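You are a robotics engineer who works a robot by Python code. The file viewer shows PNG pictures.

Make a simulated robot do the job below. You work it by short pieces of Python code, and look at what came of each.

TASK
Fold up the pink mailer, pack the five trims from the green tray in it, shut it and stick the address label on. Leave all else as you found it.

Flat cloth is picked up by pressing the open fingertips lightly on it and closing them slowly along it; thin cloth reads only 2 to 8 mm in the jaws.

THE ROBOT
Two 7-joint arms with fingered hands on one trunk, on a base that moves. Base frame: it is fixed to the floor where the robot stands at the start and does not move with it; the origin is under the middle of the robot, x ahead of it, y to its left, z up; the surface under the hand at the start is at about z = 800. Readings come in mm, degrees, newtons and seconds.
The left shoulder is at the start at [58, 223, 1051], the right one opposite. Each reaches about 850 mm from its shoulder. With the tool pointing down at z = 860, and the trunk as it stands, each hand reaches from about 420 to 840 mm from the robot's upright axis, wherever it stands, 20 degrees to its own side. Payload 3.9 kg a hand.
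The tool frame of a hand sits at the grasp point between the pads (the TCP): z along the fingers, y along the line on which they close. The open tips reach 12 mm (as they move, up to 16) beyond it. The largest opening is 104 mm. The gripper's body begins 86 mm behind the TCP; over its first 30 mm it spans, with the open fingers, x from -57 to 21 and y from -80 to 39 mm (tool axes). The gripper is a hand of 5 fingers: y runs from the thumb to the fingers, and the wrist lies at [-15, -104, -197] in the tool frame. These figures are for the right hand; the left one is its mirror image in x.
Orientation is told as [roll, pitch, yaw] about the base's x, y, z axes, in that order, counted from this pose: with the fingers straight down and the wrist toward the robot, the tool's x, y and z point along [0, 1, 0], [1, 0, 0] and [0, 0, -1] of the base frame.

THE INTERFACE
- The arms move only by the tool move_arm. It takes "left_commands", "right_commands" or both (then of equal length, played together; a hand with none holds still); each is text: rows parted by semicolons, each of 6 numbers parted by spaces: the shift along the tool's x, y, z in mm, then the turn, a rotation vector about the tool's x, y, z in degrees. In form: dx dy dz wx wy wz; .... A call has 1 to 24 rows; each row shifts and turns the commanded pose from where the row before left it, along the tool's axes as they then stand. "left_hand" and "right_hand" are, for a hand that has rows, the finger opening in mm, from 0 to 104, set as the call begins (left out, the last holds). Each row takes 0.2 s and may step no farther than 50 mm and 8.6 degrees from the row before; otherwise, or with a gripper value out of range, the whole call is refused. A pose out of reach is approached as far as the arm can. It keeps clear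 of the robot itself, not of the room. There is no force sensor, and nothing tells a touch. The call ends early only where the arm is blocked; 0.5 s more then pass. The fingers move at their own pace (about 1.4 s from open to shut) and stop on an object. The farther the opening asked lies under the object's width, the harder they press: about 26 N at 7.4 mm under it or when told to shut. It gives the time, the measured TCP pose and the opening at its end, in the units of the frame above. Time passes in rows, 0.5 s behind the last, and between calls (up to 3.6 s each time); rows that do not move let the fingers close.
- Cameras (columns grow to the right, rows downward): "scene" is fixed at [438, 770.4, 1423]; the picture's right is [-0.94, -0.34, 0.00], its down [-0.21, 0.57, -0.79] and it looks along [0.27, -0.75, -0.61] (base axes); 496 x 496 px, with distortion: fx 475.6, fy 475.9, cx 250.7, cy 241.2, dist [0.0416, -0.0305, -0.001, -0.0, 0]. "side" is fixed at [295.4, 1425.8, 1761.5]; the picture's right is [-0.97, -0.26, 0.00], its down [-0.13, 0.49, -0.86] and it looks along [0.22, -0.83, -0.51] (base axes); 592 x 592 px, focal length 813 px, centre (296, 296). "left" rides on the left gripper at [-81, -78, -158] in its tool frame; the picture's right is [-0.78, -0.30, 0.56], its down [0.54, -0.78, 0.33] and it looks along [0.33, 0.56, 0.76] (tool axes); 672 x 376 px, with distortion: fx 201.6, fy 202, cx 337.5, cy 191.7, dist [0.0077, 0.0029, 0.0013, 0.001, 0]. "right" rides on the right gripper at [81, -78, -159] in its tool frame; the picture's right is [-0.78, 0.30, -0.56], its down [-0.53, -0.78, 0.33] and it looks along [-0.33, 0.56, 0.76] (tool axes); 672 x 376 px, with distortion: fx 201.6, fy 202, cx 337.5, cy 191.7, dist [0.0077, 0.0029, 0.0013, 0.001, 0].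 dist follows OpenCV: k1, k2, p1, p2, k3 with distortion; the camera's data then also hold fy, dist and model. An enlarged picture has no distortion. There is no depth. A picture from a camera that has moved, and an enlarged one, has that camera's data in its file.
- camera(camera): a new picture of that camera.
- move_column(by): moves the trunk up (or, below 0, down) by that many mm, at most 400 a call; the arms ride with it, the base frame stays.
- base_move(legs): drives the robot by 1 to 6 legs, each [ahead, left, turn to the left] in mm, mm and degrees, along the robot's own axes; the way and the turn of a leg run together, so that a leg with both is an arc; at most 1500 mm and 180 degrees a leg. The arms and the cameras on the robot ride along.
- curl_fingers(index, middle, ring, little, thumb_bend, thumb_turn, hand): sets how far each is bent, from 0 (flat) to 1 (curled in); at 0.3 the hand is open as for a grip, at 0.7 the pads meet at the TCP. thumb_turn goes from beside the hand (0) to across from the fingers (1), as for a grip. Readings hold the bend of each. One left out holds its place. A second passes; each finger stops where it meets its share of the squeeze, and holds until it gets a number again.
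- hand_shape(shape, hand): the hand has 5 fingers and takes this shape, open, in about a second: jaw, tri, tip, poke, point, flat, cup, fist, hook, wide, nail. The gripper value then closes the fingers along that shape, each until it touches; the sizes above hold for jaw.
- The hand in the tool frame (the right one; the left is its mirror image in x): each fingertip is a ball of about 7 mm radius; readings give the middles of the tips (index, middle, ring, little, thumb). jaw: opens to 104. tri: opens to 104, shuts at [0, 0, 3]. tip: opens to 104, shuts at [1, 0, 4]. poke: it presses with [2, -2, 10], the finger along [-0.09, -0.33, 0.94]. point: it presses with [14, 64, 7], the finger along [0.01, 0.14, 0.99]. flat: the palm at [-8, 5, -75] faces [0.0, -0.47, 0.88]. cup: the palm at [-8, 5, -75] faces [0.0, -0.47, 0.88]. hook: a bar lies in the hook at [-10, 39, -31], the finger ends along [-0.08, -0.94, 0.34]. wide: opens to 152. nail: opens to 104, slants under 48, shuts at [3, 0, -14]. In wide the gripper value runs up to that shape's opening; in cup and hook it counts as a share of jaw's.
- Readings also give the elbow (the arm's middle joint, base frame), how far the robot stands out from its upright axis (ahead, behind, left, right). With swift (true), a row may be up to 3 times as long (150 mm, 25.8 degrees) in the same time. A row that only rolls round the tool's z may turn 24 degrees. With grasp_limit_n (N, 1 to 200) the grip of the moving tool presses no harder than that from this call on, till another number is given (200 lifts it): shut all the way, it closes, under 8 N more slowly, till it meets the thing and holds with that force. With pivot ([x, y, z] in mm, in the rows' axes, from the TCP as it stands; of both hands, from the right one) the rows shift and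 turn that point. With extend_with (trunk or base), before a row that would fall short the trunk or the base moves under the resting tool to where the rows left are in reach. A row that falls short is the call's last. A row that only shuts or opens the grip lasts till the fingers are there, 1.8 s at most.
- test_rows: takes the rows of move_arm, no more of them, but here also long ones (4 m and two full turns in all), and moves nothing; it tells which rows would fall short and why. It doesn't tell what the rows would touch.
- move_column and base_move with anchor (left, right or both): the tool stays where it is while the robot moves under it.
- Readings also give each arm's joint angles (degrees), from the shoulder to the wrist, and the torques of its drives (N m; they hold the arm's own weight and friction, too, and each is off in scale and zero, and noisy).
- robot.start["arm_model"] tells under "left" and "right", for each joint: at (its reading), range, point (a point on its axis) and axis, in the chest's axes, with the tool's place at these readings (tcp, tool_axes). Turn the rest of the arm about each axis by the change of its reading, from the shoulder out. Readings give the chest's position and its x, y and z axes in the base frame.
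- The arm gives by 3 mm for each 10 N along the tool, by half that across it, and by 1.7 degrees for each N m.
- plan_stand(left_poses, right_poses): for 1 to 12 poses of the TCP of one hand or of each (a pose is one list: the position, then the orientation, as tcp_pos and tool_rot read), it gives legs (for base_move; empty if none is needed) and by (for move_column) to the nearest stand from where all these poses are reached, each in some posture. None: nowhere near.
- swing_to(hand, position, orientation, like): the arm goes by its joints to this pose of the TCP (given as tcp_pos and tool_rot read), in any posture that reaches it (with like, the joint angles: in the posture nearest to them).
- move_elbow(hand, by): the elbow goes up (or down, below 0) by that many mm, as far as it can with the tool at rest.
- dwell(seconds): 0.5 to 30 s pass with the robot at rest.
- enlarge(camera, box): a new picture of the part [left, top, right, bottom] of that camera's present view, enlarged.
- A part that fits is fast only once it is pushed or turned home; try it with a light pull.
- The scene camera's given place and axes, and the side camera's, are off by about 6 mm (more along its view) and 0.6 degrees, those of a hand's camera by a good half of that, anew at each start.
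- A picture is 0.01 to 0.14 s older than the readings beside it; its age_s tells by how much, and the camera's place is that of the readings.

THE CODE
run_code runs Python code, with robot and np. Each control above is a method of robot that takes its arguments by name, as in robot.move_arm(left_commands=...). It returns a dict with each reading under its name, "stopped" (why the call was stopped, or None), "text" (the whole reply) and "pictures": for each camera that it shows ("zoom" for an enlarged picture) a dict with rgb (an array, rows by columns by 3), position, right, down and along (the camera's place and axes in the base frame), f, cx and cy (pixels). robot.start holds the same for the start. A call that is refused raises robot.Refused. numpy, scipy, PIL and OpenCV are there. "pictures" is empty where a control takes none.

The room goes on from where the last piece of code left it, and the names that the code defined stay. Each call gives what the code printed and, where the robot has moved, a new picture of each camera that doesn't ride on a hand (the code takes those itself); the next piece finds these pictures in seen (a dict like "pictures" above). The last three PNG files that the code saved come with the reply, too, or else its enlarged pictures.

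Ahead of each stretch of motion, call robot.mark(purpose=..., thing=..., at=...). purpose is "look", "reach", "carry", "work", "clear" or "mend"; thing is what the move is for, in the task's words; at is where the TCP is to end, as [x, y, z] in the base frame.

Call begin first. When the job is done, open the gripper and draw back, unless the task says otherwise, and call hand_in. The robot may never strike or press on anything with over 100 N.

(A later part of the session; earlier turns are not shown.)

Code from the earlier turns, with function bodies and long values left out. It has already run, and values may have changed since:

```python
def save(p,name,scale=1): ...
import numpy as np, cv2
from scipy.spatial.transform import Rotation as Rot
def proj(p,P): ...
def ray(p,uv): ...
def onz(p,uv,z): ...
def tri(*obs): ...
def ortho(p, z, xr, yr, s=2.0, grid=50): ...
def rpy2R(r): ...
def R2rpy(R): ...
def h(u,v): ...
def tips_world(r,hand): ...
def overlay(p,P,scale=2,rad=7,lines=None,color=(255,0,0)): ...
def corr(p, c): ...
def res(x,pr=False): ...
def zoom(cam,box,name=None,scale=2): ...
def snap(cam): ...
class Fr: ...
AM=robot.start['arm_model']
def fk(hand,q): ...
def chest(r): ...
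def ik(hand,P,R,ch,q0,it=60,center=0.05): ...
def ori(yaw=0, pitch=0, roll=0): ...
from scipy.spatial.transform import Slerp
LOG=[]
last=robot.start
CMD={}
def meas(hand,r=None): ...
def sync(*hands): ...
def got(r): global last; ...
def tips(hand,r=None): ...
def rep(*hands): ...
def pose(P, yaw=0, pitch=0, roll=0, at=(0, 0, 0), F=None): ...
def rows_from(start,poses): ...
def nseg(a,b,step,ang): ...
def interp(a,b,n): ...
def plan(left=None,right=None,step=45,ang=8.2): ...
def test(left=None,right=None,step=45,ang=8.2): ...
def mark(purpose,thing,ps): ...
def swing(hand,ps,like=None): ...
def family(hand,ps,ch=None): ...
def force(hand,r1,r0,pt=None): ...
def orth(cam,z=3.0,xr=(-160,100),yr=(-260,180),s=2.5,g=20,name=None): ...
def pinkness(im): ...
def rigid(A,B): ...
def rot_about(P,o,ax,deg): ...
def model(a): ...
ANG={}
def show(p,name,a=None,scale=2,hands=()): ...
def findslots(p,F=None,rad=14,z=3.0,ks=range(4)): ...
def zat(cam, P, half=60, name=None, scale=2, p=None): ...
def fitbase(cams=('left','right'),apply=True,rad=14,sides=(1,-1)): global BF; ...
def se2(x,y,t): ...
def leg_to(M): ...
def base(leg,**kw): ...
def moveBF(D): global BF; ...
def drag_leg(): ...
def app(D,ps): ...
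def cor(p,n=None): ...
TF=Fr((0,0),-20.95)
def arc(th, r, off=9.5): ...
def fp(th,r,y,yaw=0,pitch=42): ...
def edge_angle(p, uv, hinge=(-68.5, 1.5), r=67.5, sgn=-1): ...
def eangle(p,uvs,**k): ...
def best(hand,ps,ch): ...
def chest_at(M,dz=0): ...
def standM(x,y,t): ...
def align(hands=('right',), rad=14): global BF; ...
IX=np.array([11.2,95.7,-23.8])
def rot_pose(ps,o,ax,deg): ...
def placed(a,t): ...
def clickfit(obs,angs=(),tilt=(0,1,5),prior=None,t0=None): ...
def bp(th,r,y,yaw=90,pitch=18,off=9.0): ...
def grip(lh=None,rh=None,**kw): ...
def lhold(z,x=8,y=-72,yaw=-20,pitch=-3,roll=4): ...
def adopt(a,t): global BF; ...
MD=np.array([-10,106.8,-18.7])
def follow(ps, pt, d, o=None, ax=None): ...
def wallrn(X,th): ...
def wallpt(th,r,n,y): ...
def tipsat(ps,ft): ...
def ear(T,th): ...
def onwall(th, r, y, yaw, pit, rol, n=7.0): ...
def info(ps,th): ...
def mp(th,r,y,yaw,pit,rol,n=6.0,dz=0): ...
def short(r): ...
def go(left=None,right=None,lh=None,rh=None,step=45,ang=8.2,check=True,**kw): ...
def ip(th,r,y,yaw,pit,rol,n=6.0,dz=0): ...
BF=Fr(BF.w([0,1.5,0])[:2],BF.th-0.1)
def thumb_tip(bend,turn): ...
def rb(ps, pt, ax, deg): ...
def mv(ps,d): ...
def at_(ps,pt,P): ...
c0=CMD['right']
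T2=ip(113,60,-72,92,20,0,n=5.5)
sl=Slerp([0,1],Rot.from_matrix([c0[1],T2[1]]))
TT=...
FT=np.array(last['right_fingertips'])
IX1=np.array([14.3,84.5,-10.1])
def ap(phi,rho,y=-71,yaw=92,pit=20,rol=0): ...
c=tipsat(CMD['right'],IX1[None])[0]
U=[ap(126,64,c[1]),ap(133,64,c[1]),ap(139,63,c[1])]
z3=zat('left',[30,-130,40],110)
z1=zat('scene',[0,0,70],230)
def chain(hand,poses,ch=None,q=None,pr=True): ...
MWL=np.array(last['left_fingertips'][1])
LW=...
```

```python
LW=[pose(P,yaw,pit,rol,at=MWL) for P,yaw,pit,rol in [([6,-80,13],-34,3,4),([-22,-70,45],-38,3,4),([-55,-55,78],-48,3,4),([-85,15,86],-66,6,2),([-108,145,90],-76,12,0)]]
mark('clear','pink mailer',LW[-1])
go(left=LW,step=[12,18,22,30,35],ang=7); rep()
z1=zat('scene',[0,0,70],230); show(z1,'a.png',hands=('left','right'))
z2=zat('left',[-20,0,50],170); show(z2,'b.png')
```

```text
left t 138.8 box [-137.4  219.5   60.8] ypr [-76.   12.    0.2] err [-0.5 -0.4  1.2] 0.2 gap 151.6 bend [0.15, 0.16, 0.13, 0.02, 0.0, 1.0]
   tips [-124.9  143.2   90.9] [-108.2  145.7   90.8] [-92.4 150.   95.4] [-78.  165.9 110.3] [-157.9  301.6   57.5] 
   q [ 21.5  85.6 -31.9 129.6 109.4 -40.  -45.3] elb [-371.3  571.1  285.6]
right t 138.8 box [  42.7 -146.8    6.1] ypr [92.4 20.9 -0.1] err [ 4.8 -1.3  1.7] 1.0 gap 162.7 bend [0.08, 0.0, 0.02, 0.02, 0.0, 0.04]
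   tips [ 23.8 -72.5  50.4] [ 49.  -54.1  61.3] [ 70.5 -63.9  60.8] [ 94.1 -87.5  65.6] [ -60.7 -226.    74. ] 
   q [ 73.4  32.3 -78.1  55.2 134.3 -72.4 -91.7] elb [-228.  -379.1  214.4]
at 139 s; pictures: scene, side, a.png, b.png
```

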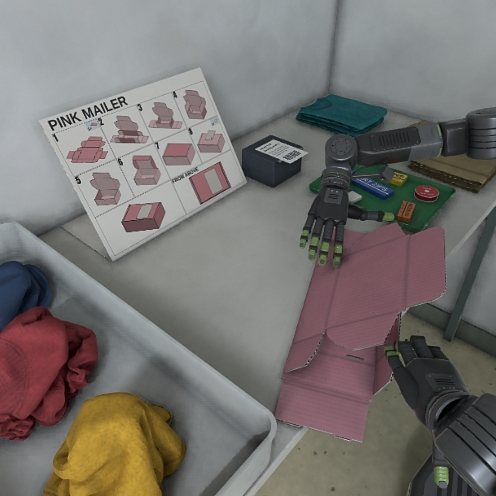

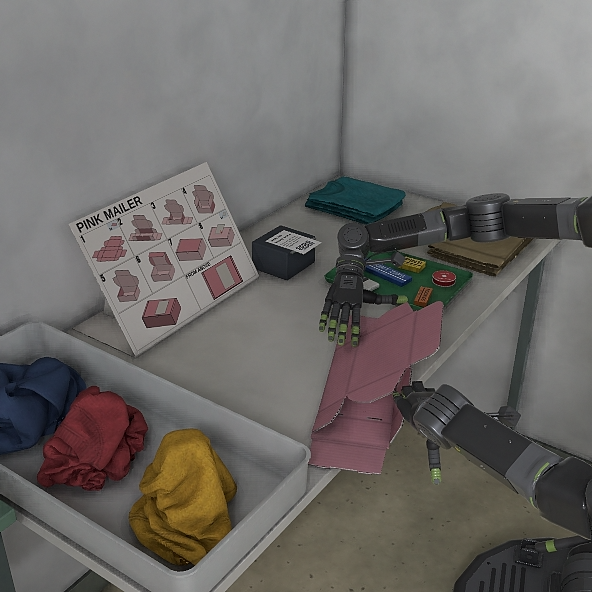

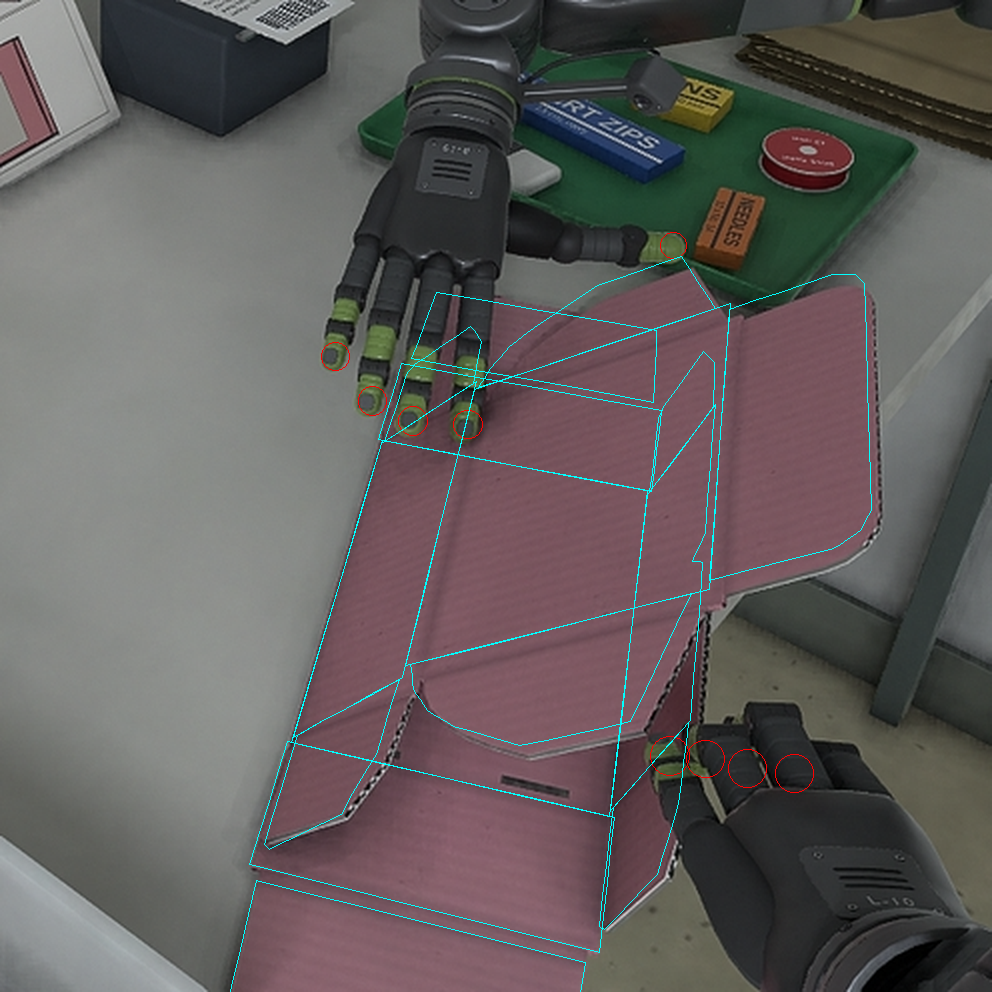

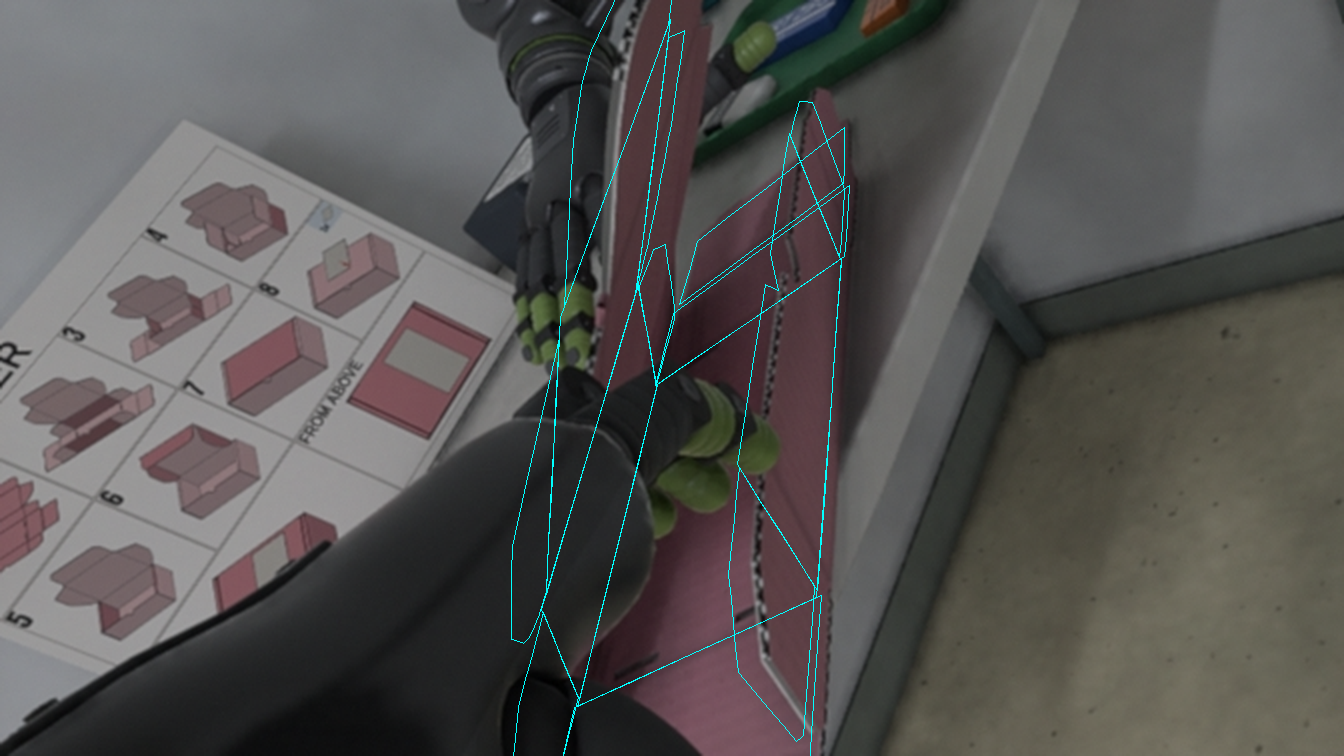

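```python
yb=tipsat(CMD['right'],IX1[None])[0][1]
U=[ap(148,63,yb),ap(157,62.5,yb),ap(165,62,yb)]
Lk=mv(CMD['left'],[0,12,0])
mark('work','back wall of the pink mailer',U[-1])
go(right=U,left=[Lk],step=7); rep('right')
ANG.update(B=158,lid=3,eBR=0,F=63)
z1=zat('scene',[-20,0,40],230); show(z1,'a.png',hands=('left','right'))
z2=zat('right',[-20,-60,40],150); show(z2,'b.png')
```

```text
right t 141.2 box [  28.2 -148.3  -22.7] ypr [92.7 19.7 -0.3] err [ 2.6 -2.8 -1.9] 0.7 gap 160.3 bend [0.14, 0.0, 0.02, 0.02, 0.0, 0.04]
   tips [  8.4 -77.8  11.5] [ 33.9 -54.5  30.6] [ 55.4 -64.2  30.4] [ 79.1 -87.6  35.8] [ -75.1 -226.5   46.4] 
   q [ 71.4  34.  -80.2  58.5 134.3 -69.1 -93.2] elb [-236.  -388.3  201.5]
at 141 s; pictures: scene, side, a.png, b.png
```

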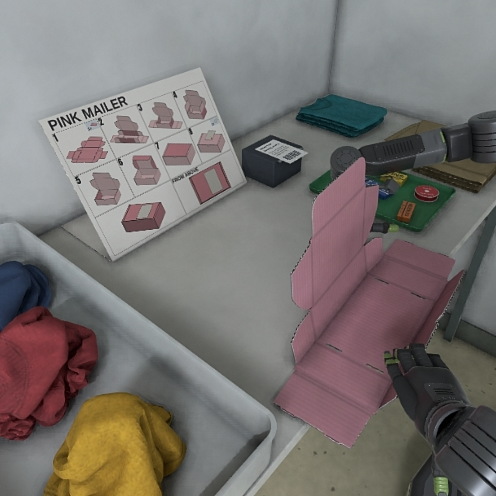

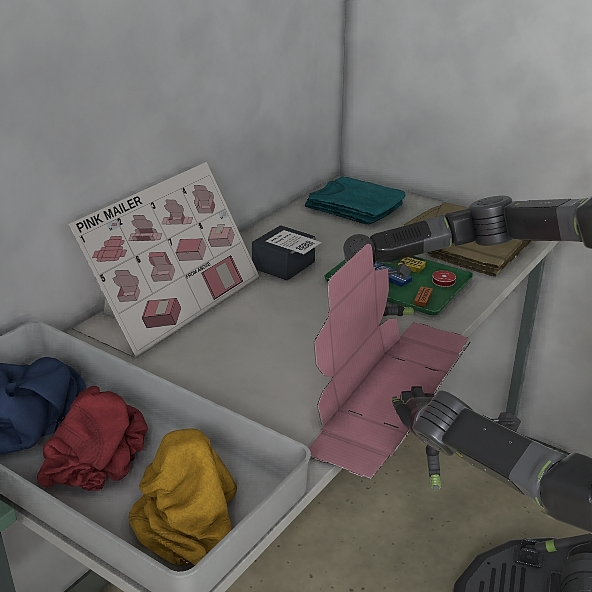

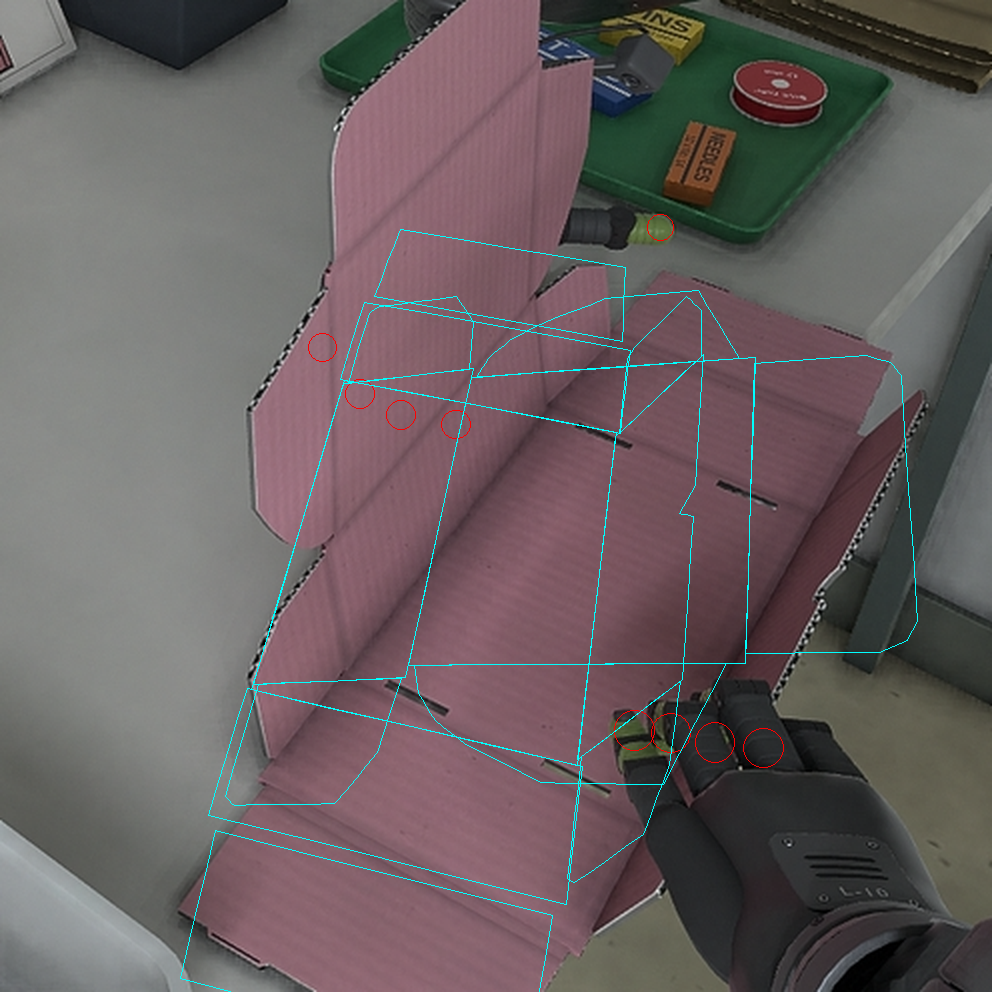

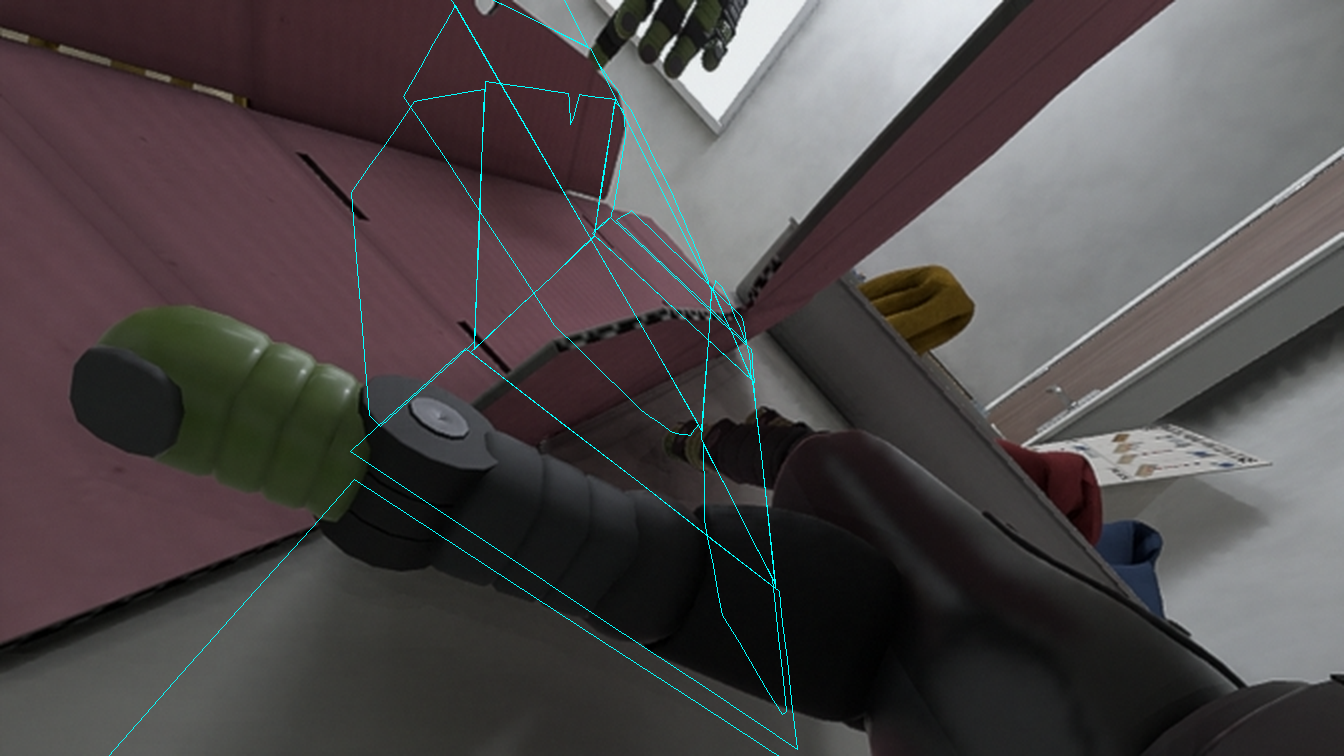

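```python
obs=[(z1,416,697,'slot',2),(z1,576,777,'slot',3),(z1,747,495,'slot',1),(z1,180,912,'iL',2),(z1,661,271,'iR',2),(z1,892,353,'iR',1),(z1,326,541,'B',2),(z1,253,408,'dL',5),(z1,590,60,'dR',5),(z1,921,391,'eFR',3),(z1,268,756,'eBL',1),(z1,600,266,'eBR',3)]
ANG.update(B=66,lid=15,eBR=29,F=63)
a,t=clickfit(obs,angs=('B','lid','eBR','F'),tilt=(0,1,5),t0=[-60,0,0,0,0,-15],prior=200)
adopt(a,t)
fitbase(('scene','side'))
z1=zat('scene',[0,0,60],260); show(z1,'a.png',hands=('left','right'))
z2=zat('side',[0,0,60],290); show(z2,'b.png',hands=('left','right'))
z3=snap('left'); show(z3,'c.png')
rep()
```

```text
pose [-65.1   5.5   0.    0.    0.  -18.1] {'B': 76.4, 'lid': 6.9, 'eBR': 5.2, 'F': 65.9} resid [0.2 0.4 0.8 1.8 0.6 1.1 1.2 1.1 1.8 2.1 2.2 2. ]
BF [426.4 141.5 799. ] -15.0 TF [347.6 284.6   0. ]
   scene 2 -1.2 1.7 0.96
   scene 3 -0.8 1.7 0.95
   scene 0 -1.2 1.3 0.96
   scene 1 -1.2 1.7 0.95
   side 2 -1.5 1.7 0.95
   side 3 -1.5 2.0 0.94
   side 0 -1.5 1.0 0.95
   side 1 -1.8 1.7 0.95
shift [-1.3  1.6] turn -0.07 resid 0.5
BF [425.5 143.4 799. ] -15.06
left t 141.2 box [-137.   190.7   59.8] ypr [-57.8  11.9   0.2] err [ 0.4 -0.5  0.2] 0.2 gap 151.6 bend [0.15, 0.16, 0.13, 0.02, 0.0, 1.0]
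   tips [-101.3  122.    89.7] [-86.2 129.6  89.7] [-72.5 138.6  94.3] [-63.9 158.2 109.2] [-182.1  262.3   56.7] 
   q [ 19.9  88.8 -32.  128.6 114.7 -38.3 -50.8] elb [-468.8  438.9  302.3]
right t 141.2 box [ 137.9 -118.6  -22.7] ypr [110.9  19.7  -0.3] err [ 3.3 -1.8 -1.9] 0.7 gap 160.3 bend [0.14, 0.0, 0.02, 0.02, 0.0, 0.04]
   tips [ 97.2 -57.8  11.5] [114.1 -27.7  30.6] [137.6 -30.2  30.4] [167.4 -45.   35.8] [  64.1 -225.2   46.4] 
   q [ 71.4  34.  -80.2  58.5 134.3 -69.1 -93.2] elb [ -38.3 -429.   201.5]
at 141 s; pictures: a.png, b.png, c.png
```

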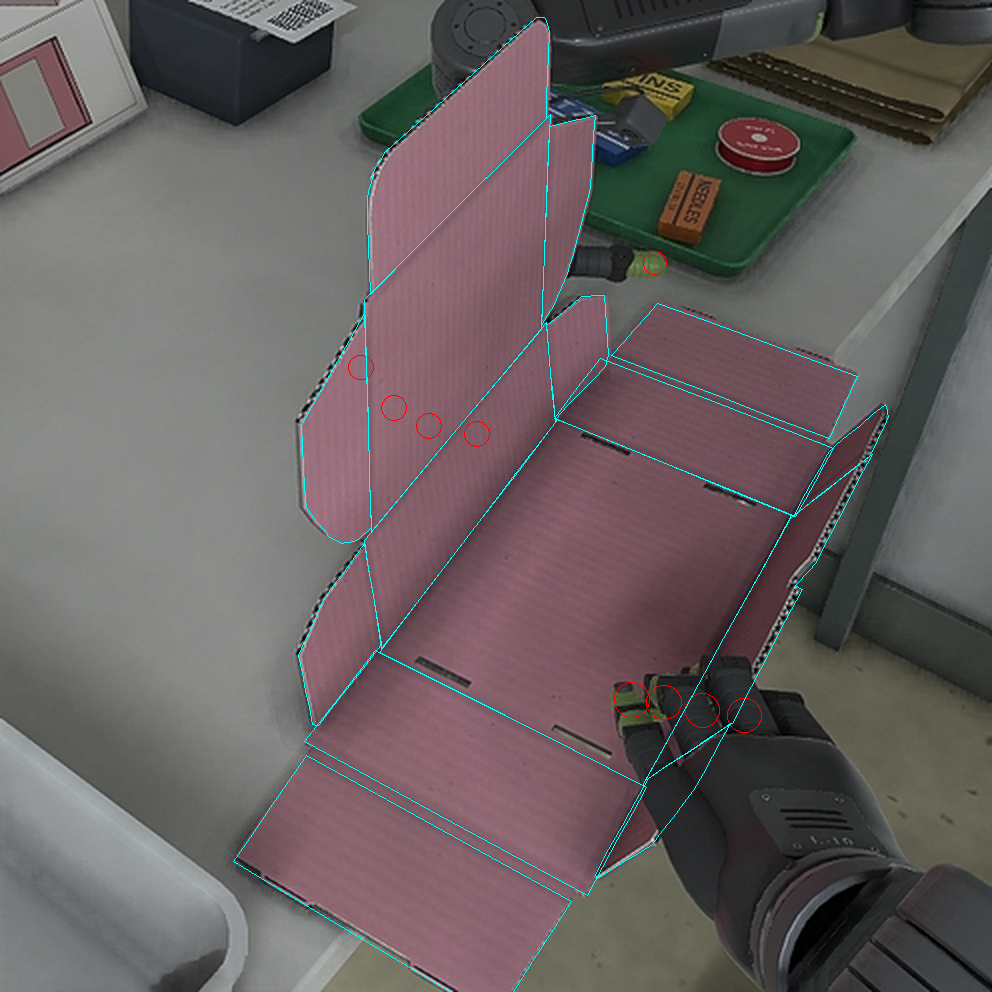

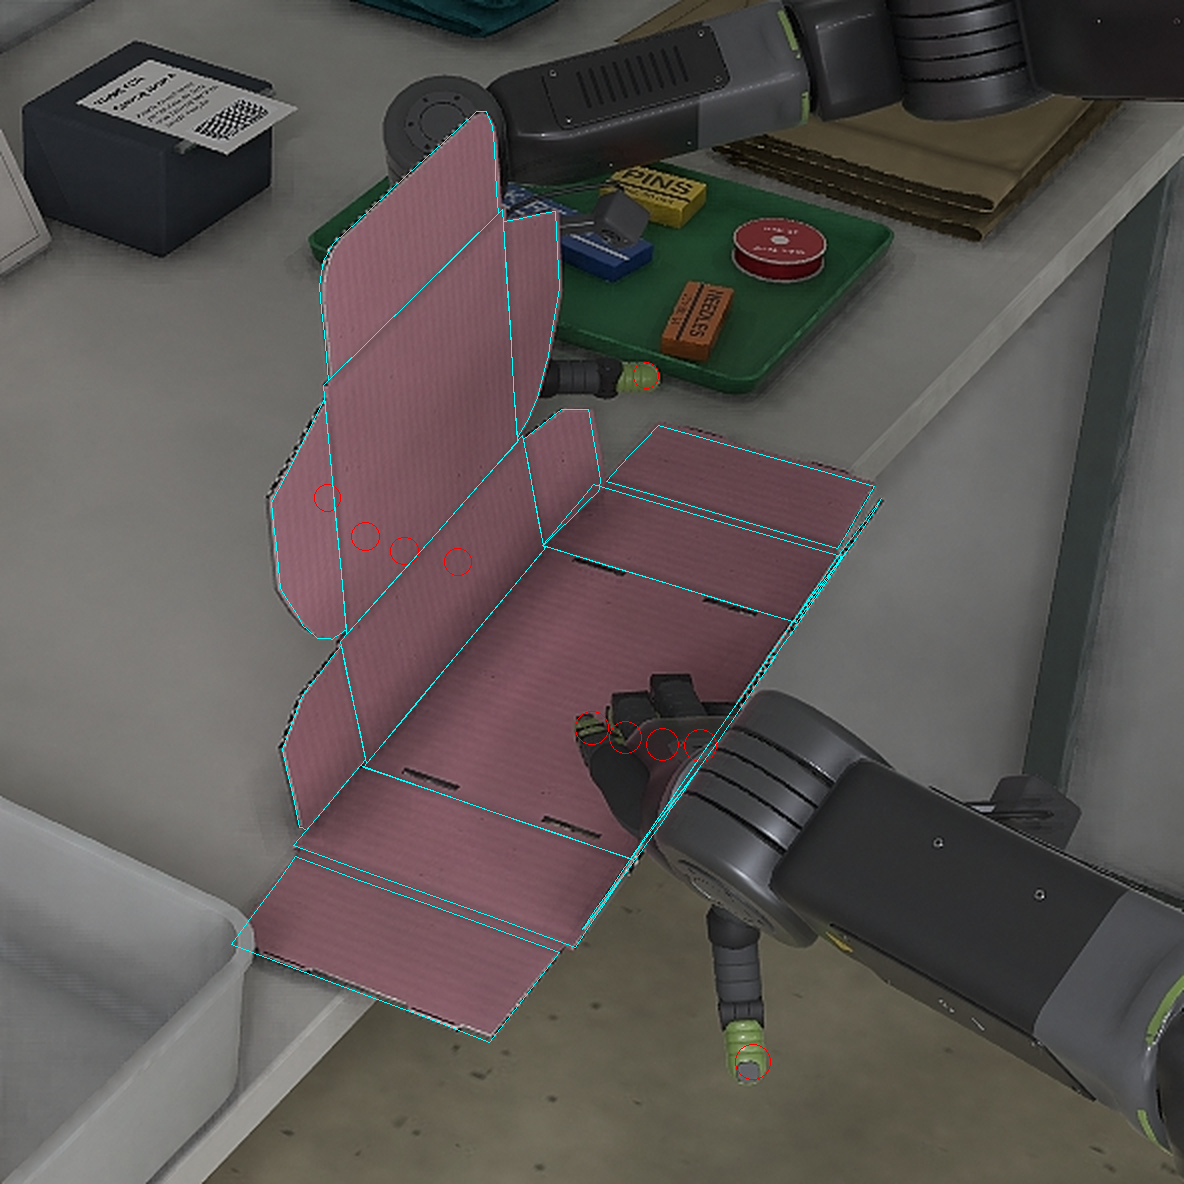

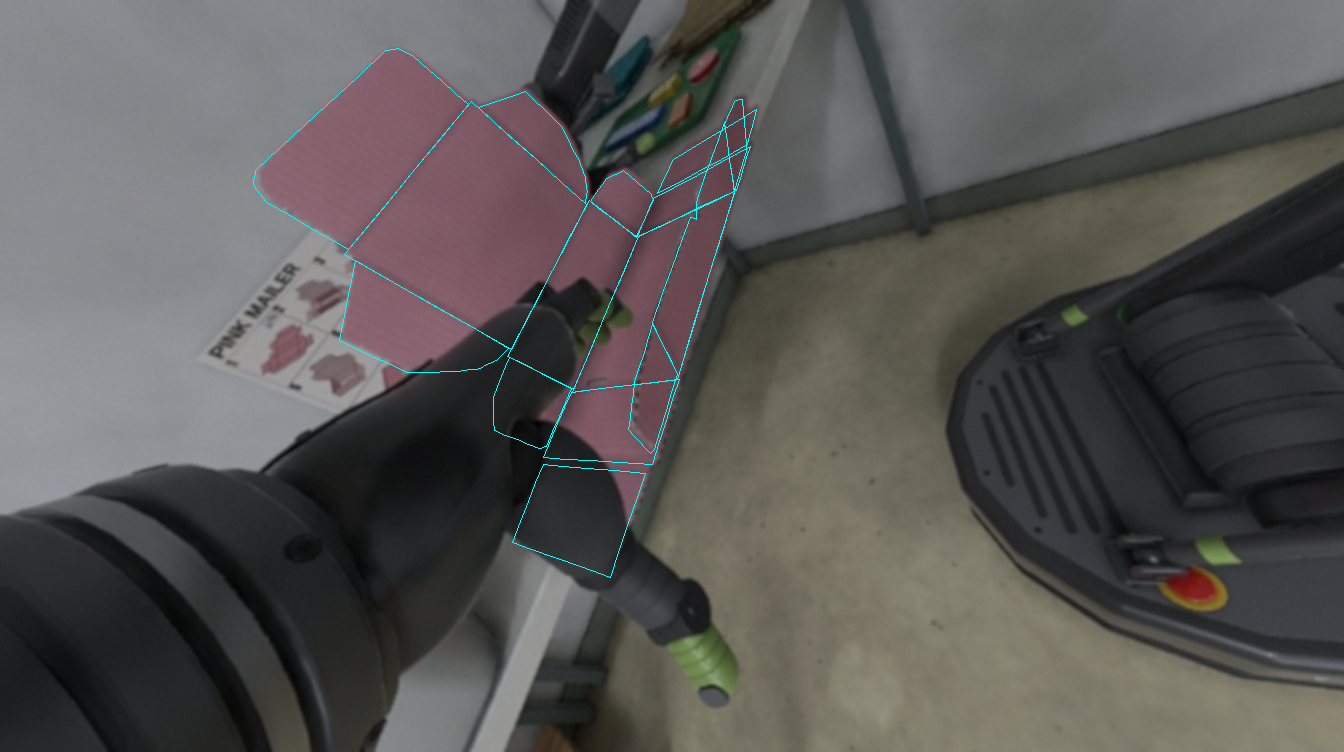

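```python
for r in LOG:
    if r['right_shape']=='flat': print(r['time_s'],r['right_bend'],r['right_fingertips']); break
MIR=np.array([-1,1,1.]); MDl=MD*MIR; IXl=IX*MIR
Q0S=([50,30,-45,80,80,-75,-30],[60,20,-30,50,100,-70,-80],[50,25,-66,120,17,-94,58],[20,60,-30,110,90,-40,-30])
def marg(hand,ps,ch):
    b=-99
    for q0 in Q0S[:2]+Q0S[2:3]:
        q,e,mg,pts=ik(hand,*ps,ch,q0,it=28,center=0.04)
        b=max(b,mg-5*e)
        if b>25: break
    return b
K=[('left',pose([-105,-10,55],-38,20,at=MDl)),('left',pose([-12,-10,16],-38,12,at=MDl)),('right',pose([32,-60,10],85,8,at=MD)),('right',pose([92,-60,58],78,16,5,at=IX1)),('right',pose([8,-60,20],90,20,at=IX1))]
import time; t0=time.time()
for d in (500,540,580):
  for y in (-60,20):
    for t_ in (0,12,24):
        ch=chest_at(standM(-d,y,t_)); print(d,y,t_,[round(marg(h_,s,ch)) for h_,s in K])
print(time.time()-t0)
```

```text
73.0 [0.05, 0.02, 0.07, 0.16, 0.35, 0.29] [[10.1, 91.8, -20.8], [-10.8, 102.9, -16.7], [-31.7, 91.1, -16.9], [-56.5, 66.1, -27.0], [45.0, 53.2, -46.3]]
500 -60 0 [-60, 16, 43, 41, 41]
500 -60 12 [6, 25, 49, 44, 46]
500 -60 24 [13, 34, 41, 50, 49]
500 20 0 [2, 19, 40, 35, 36]
500 20 12 [9, 28, 46, 39, 41]
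500 20 24 [16, 33, 45, 46, 48]
540 -60 0 [4, 23, 42, 37, 39]
540 -60 12 [12, 33, 45, 41, 42]
540 -60 24 [21, 40, 51, 46, 49]
540 20 0 [8, 26, 37, 33, 32]
540 20 12 [15, 36, 42, 36, 37]
540 20 24 [23, 30, 52, 41, 43]
580 -60 0 [11, 31, 40, -73, 35]
580 -60 12 [19, 41, 43, 38, 39]
580 -60 24 [28, 36, 49, 42, 44]
580 20 0 [14, 34, 35, -99, 29]
580 20 12 [22, 38, 38, 32, 33]
580 20 24 [31, 27, 45, 36, 38]
5.059468030929565
at 141 s; pictures: none, as the robot has not moved
```

```python
FLAT=np.array([[11.2,95.7,-23.8],[-10,106.8,-18.7],[-32,95,-22.5],[-54,75,-35],[107,-46,-90]]); RGl=FLAT[2]*MIR
def fpt(th,r,n,y):
    p=wallpt(th,r,n,y); p[0]*=-1; return p
def lf(th,r,y=-53,n=8.5,yaw=-38,pit=22,F=None): return pose(fpt(th,r,n,y),yaw,pit,at=RGl,F=F)
def rbk(th,r,y=-55,n=7,yaw=90,pit=12,rol=0,F=None): return pose(wallpt(th,r,n,y),yaw,pit,rol,at=IX,F=F)
NB=Fr(BF.w([30,8,0])[:2],BF.th+5); print('new',TF.l(NB.c),NB.th)
K=[('left',lf(62,55,n=18)),('left',lf(176,41,F=NB)),('right',pose([140,-100,62],84,12,at=IX)),('right',rbk(78,57,F=NB)),('right',rbk(168,50,F=NB,pit=16))]
for d in (500,540,570):
  for y in (-90,-40):
    for t_ in (20,28):
        ch=chest_at(standM(-d,y,t_)); print(d,y,t_,[round(marg(h_,s,ch)) for h_,s in K])
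print(BF.l(np.r_[last['robot x, y, heading'][:2],799]),last['robot x, y, heading'][2]-BF.th)
```

```text
new [375.1 297.1   0. ] -10.055393421868423
500 -90 20 [12, 35, 41, 36, 43]
500 -90 28 [17, 34, 45, 38, 48]
500 -40 20 [15, 33, 38, 33, 40]
500 -40 28 [19, 28, 42, 36, 45]
540 -90 20 [19, 37, 37, 32, 39]
540 -90 28 [24, 30, 40, 34, 43]
540 -40 20 [21, 31, 34, 29, 36]
540 -40 28 [26, 30, 37, 31, 40]
570 -90 20 [24, 34, 30, -52, 36]
570 -90 28 [30, 28, 37, 31, 39]
570 -40 20 [26, 29, 25, -55, 33]
570 -40 28 [32, 27, 33, 28, 36]
[-411.1 -109.1    0. ] 12.055393421868423
at 141 s; pictures: none, as the robot has not moved
```

```python
sync()
Pa=pose([140,-100,62],86,12,at=IX)
mark('mend','pink mailer',Pa)
go(right=[pose([118,-75,35],100,16,at=IX),Pa],step=30)
got(robot.hand_shape(shape='flat',hand='right')); got(robot.curl_fingers(hand='right',thumb_bend=0,thumb_turn=0))
got(robot.hand_shape(shape='flat',hand='left'))
leg=leg_to(standM(-520,-90,24)); print(leg)
base(leg,anchor='right'); print(short(last)); sync(); rep()
print(last['left_fingertips'],last['right_fingertips'])
fitbase(('scene','side'),apply=False); fitbase(('left',),apply=False)
z1=zat('scene',[0,0,60],300); show(z1,'a.png',hands=('left','right'))
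z3=zat('left',[0,0,30],200); show(z3,'c.png')
```

```text
[-97.8  52.   11.9]
[]
left t 148.8 box [-314.9  258.    59.6] ypr [-45.8  11.9   0.3] err [0. 0. 0.] 0.0 gap 0.0 bend [0.0, 0.0, 0.0, 0.02, 0.7, 0.0]
   tips [-261.   186.8  104.3] [-239.4  192.4  101.3] [-229.3  215.4  104. ] [-230.6  248.3  108.4] [-312.8  196.1  117.2] 
   q [ 19.9  88.8 -32.  128.6 114.7 -38.2 -50.8] elb [-693.5  436.6  302.6]
right t 148.8 box [ 144.  -191.3   18.9] ypr [86.  12.2  0. ] err [0. 0. 0.] 0.0 gap 168.3 bend [0.01, 0.01, 0.0, 0.0, 0.0, 0.01]
   tips [ 139.4 -101.8   61.9] [161.4 -95.1  56.5] [ 182.3 -103.8   62.9] [ 203.6 -128.2   70. ] [  32.9 -247.3   97.5] 
   q [ 74.2  58.7 -78.7  62.3 132.4 -59.2 -77.4] elb [-125.5 -452.3  248.9]
[[-10.7, 95.9, -25.5], [8.6, 106.1, -20.2], [31.9, 97.4, -24.7], [54.0, 74.3, -33.9], [-41.3, 56.8, -47.1]] [[10.9, 96.0, -23.2], [-10.6, 102.9, -16.2], [-32.0, 97.2, -24.0], [-55.0, 76.4, -35.8], [106.9, -45.7, -90.3]]
   scene 2 0.2 0.0 0.96
   scene 3 0.2 0.0 0.95
   scene 0 0.5 -0.3 0.96
   scene 1 0.5 0.0 0.95
   side 2 -0.5 0.3 0.95
   side 3 -0.5 0.7 0.94
   side 0 -0.2 -0.3 0.95
   side 1 -0.5 0.0 0.94
shift [-0.  0.] turn 0.04 resid 0.7
too few slots
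at 149 s; pictures: scene, side, a.png, c.png
```

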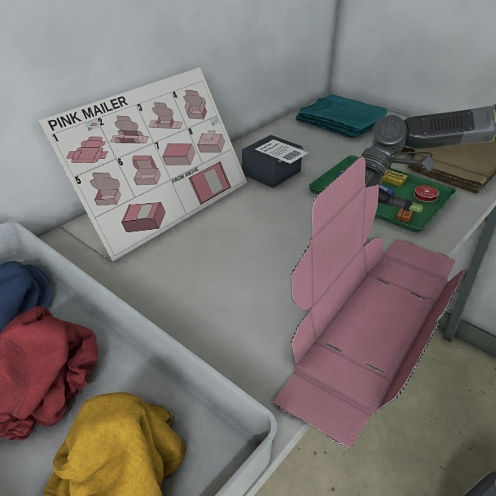

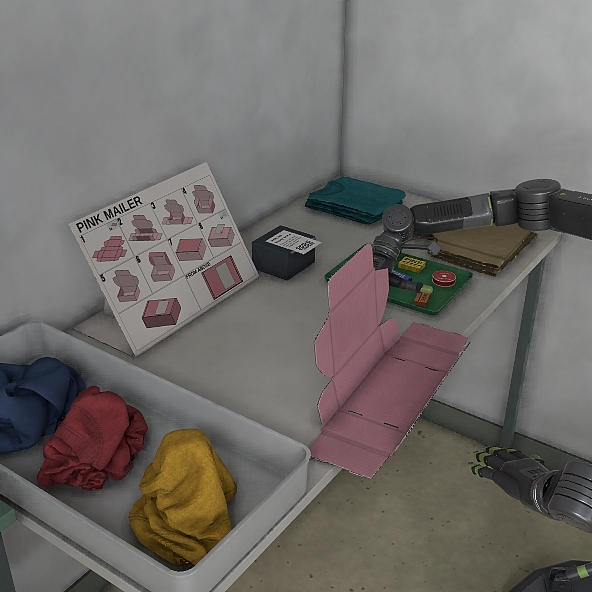

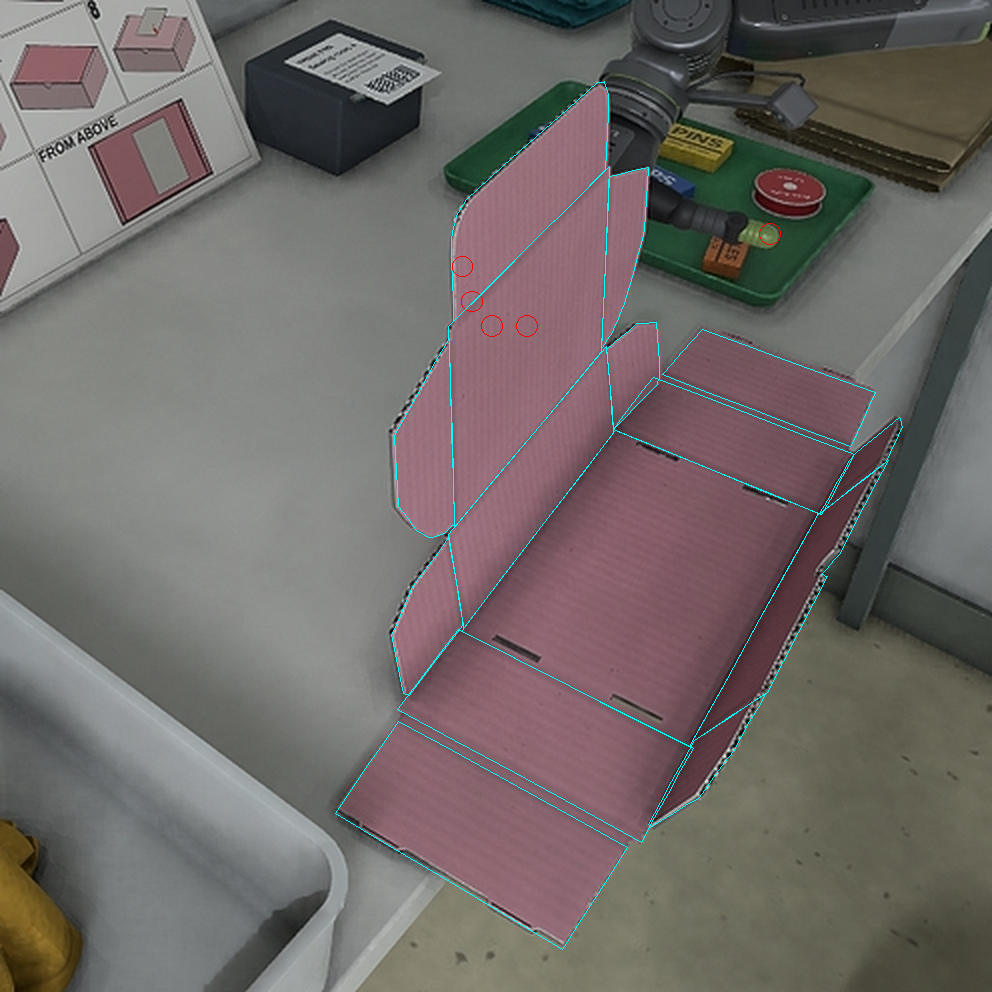

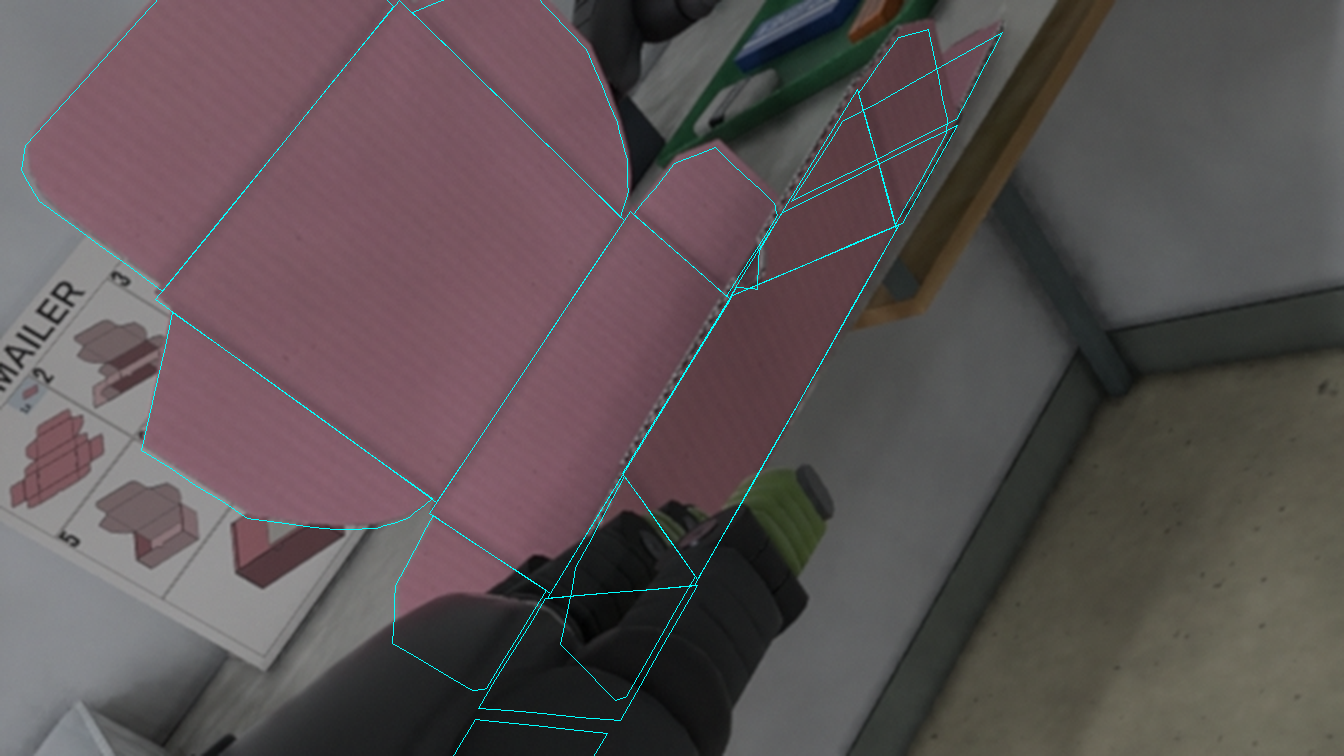

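```python
NB=Fr(BF.w([30,8,0])[:2],BF.th+5)
L=[pose([-150,20,62],-41,19,at=RGl),lf(66,55,n=20),lf(66,55,n=8),lf(70,55,F=NB),lf(78,55,F=NB)]
R=[None,rbk(77,57,F=NB,n=14),None,rbk(77,57,F=NB,n=9),rbk(83,57,F=NB)]
chain('left',L); chain('right',[r for r in R if r])
mark('mend','pink mailer',L[-1])
go(left=L,right=R,step=[45,30,8,8,6]); rep()
BF=NB; ANG.update(F=78,B=83)
fitbase(('scene','side'),apply=True)
z1=zat('scene',[0,0,60],260); show(z1,'a.png',hands=('left','right'))
z3=zat('right',[0,-60,30],170); show(z3,'c.png',hands=('left',))
```

```text
l tcp [-233.   50.   10.] wrist [-346.  168.  162.] elb [-569.  356.   79.] [ 26.  41. -50. 134.  43. -53.   2.] e 0.0 mg 10
l tcp [-192.  -29.  -13.] wrist [-317.   87.  131.] elb [-527.  282.   30.] [ 25.  24. -57. 126.  25. -54.   8.] e 0.0 mg 18
l tcp [-181.  -29.   -8.] wrist [-306.   87.  136.] elb [-513.  285.   34.] [ 27.  24. -58. 124.  26. -54.   9.] e 0.0 mg 20
l tcp [-145.  -37.   -6.] wrist [-279.   69.  138.] elb [-486.  264.   32.] [ 30.  18. -59. 119.  20. -56.  14.] e 0.0 mg 25
l tcp [-138.  -36.   -3.] wrist [-272.   69.  141.] elb [-475.  270.   38.] [ 32.  18. -60. 118.  21. -56.  16.] e 0.0 mg 26
r tcp [ 148. -126.   11.] wrist [ 176. -267.  182.] elb [-105. -378.  203.] [ 66.  43. -54.  50. 112. -73. -78.] e 0.0 mg 42
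r tcp [ 143. -126.   12.] wrist [ 171. -267.  183.] elb [-111. -378.  188.] [ 62.  42. -45.  52. 105. -76. -76.] e 0.0 mg 39
r tcp [ 136. -127.   14.] wrist [ 163. -268.  185.] elb [-117. -383.  180.] [ 59.  42. -40.  56. 102. -77. -74.] e 0.0 mg 38
left t 153.7 box [-139.6  -32.6   -1.6] ypr [-33.2  21.7   0. ] err [-2.   3.4  1.3] 0.4 gap 0.0 bend [0.0, 0.0, 0.0, 0.02, 0.7, 0.0]
   tips [-78.8 -85.2  57.6] [-58.6 -75.3  56.4] [-53.3 -50.   58. ] [-62.7 -18.4  57.4] [-132.6  -86.5   63.2] 
   q [ 26.5  15.6 -53.3 119.4  22.4 -58.6   7.5] elb [-489.3  244.2   21.2]
right t 153.7 box [ 135.9 -127.4   15.2] ypr [94.6 12.1  0.3] err [ 0.2 -0.4  1.2] 0.5 gap 168.7 bend [0.01, 0.0, 0.0, 0.0, 0.0, 0.01]
   tips [118.1 -39.5  58.1] [138.5 -28.2  53.2] [160.8 -35.   58.9] [185.6 -55.9  65.9] [  34.9 -199.3   94.5] 
   q [ 75.   49.5 -77.6  57.7 129.5 -63.5 -79. ] elb [-105.  -406.7  240.3]
   scene 2 7.5 -9.0 0.95
   scene 3 8.2 -11.0 0.94
   scene 0 6.5 -10.0 0.93
   scene 1 6.8 -12.7 0.93
   side 2 7.5 -9.3 0.93
   side 3 8.5 -12.0 0.93
   side 0 6.2 -10.3 0.92
   side 1 7.2 -13.7 0.92
shift [  7.3 -11. ] turn -0.07 resid 2.7
BF [461.8 131.2 799. ] -10.13
at 154 s; pictures: scene, side, a.png, c.png
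```

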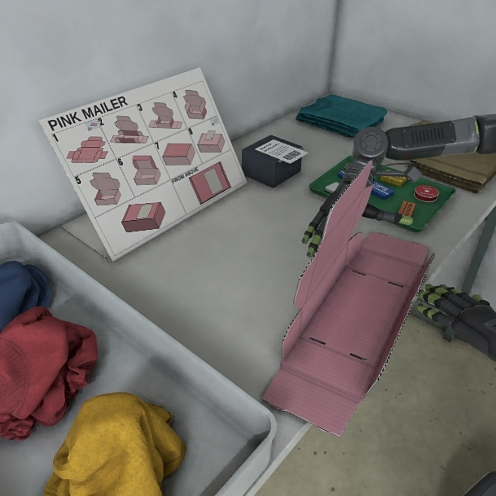

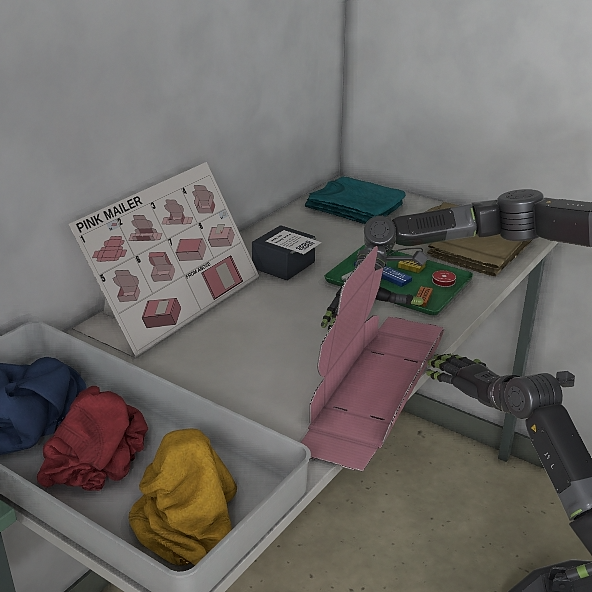

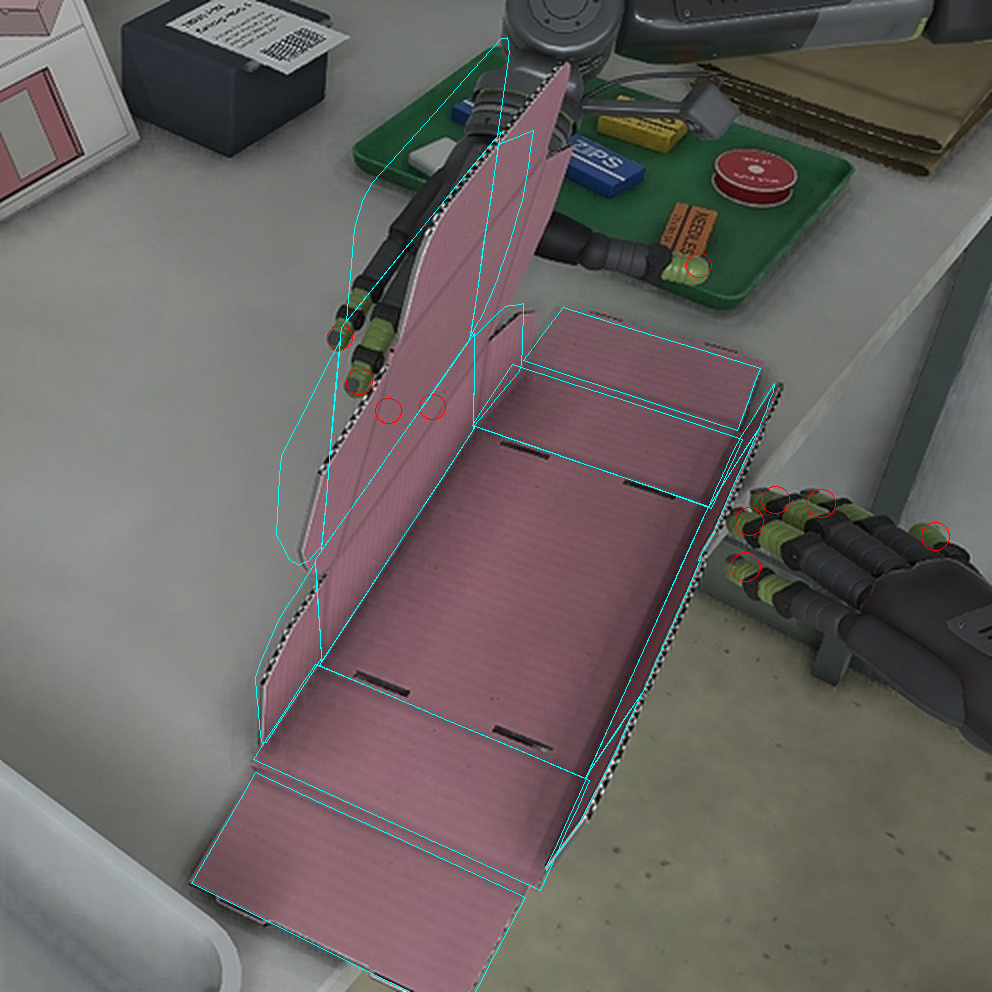

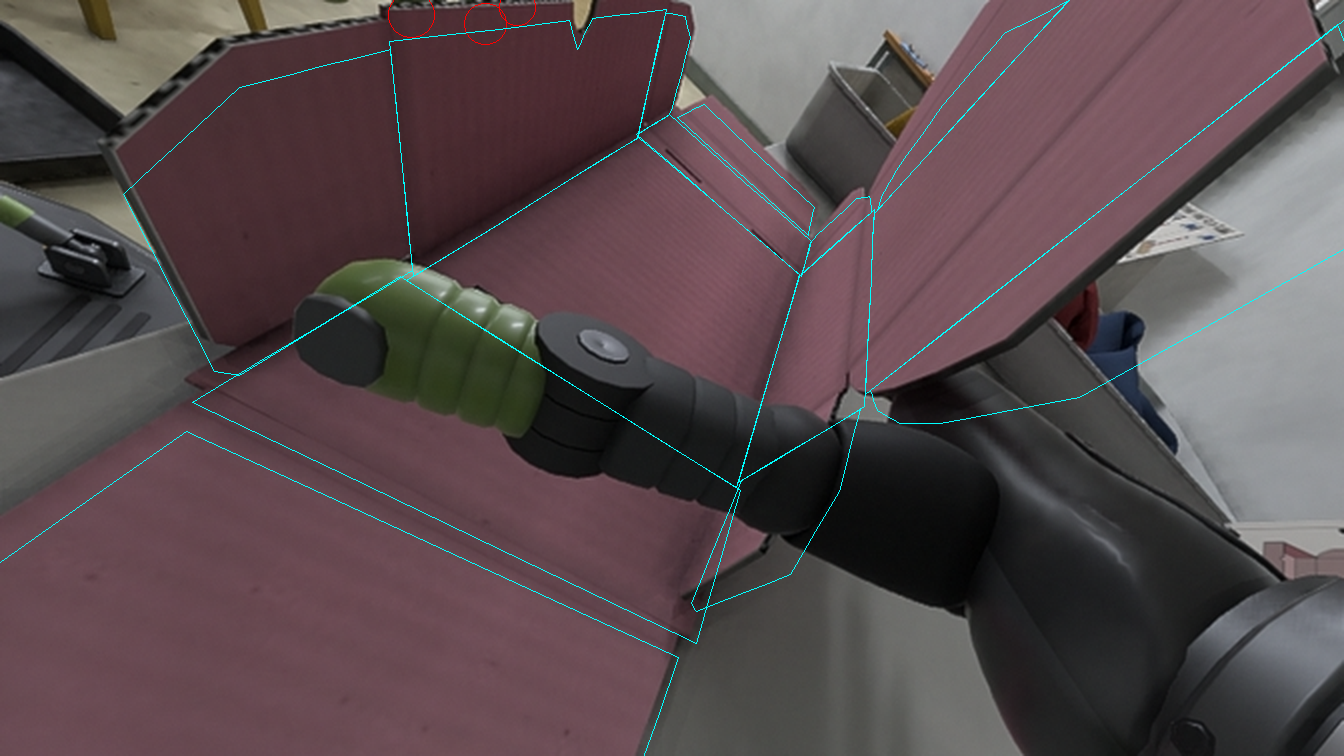

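```python
obs=[(z1,383,684,'slot',2),(z1,519,736,'slot',3),(z1,525,450,'slot',0),(z1,648,489,'slot',1),(z1,192,881,'iL',2),(z1,564,306,'iR',2),(z1,765,362,'iR',1),(z1,779,384,'eFR',3),(z1,571,147,'dR',5),(z1,324,470,'dL',5),(z1,262,743,'eBL',1),(z3,388,8,'F',1),(z3,186,380,'oR',1),(z3,849,374,'B',1),(z3,106,143,'eFR',3),(z3,712,97,'iL',1),(z3,862,187,'eBL',3)]
a,t=clickfit(obs,angs=('B','lid','F'),tilt=(0,1,2,3,4,5),prior=200)
```

```text
pose [-0.2  3.   4.8  0.2  1.6 -0.3] {'B': 92.7, 'lid': 5.0, 'F': 73.9} resid [1.8 1.9 0.6 0.9 2.5 1.1 1.7 2.3 4.3 0.2 1.1 1.1 2.9 2.2 1.4 1.1 5.7]
at 154 s; pictures: none, as the robot has not moved
```

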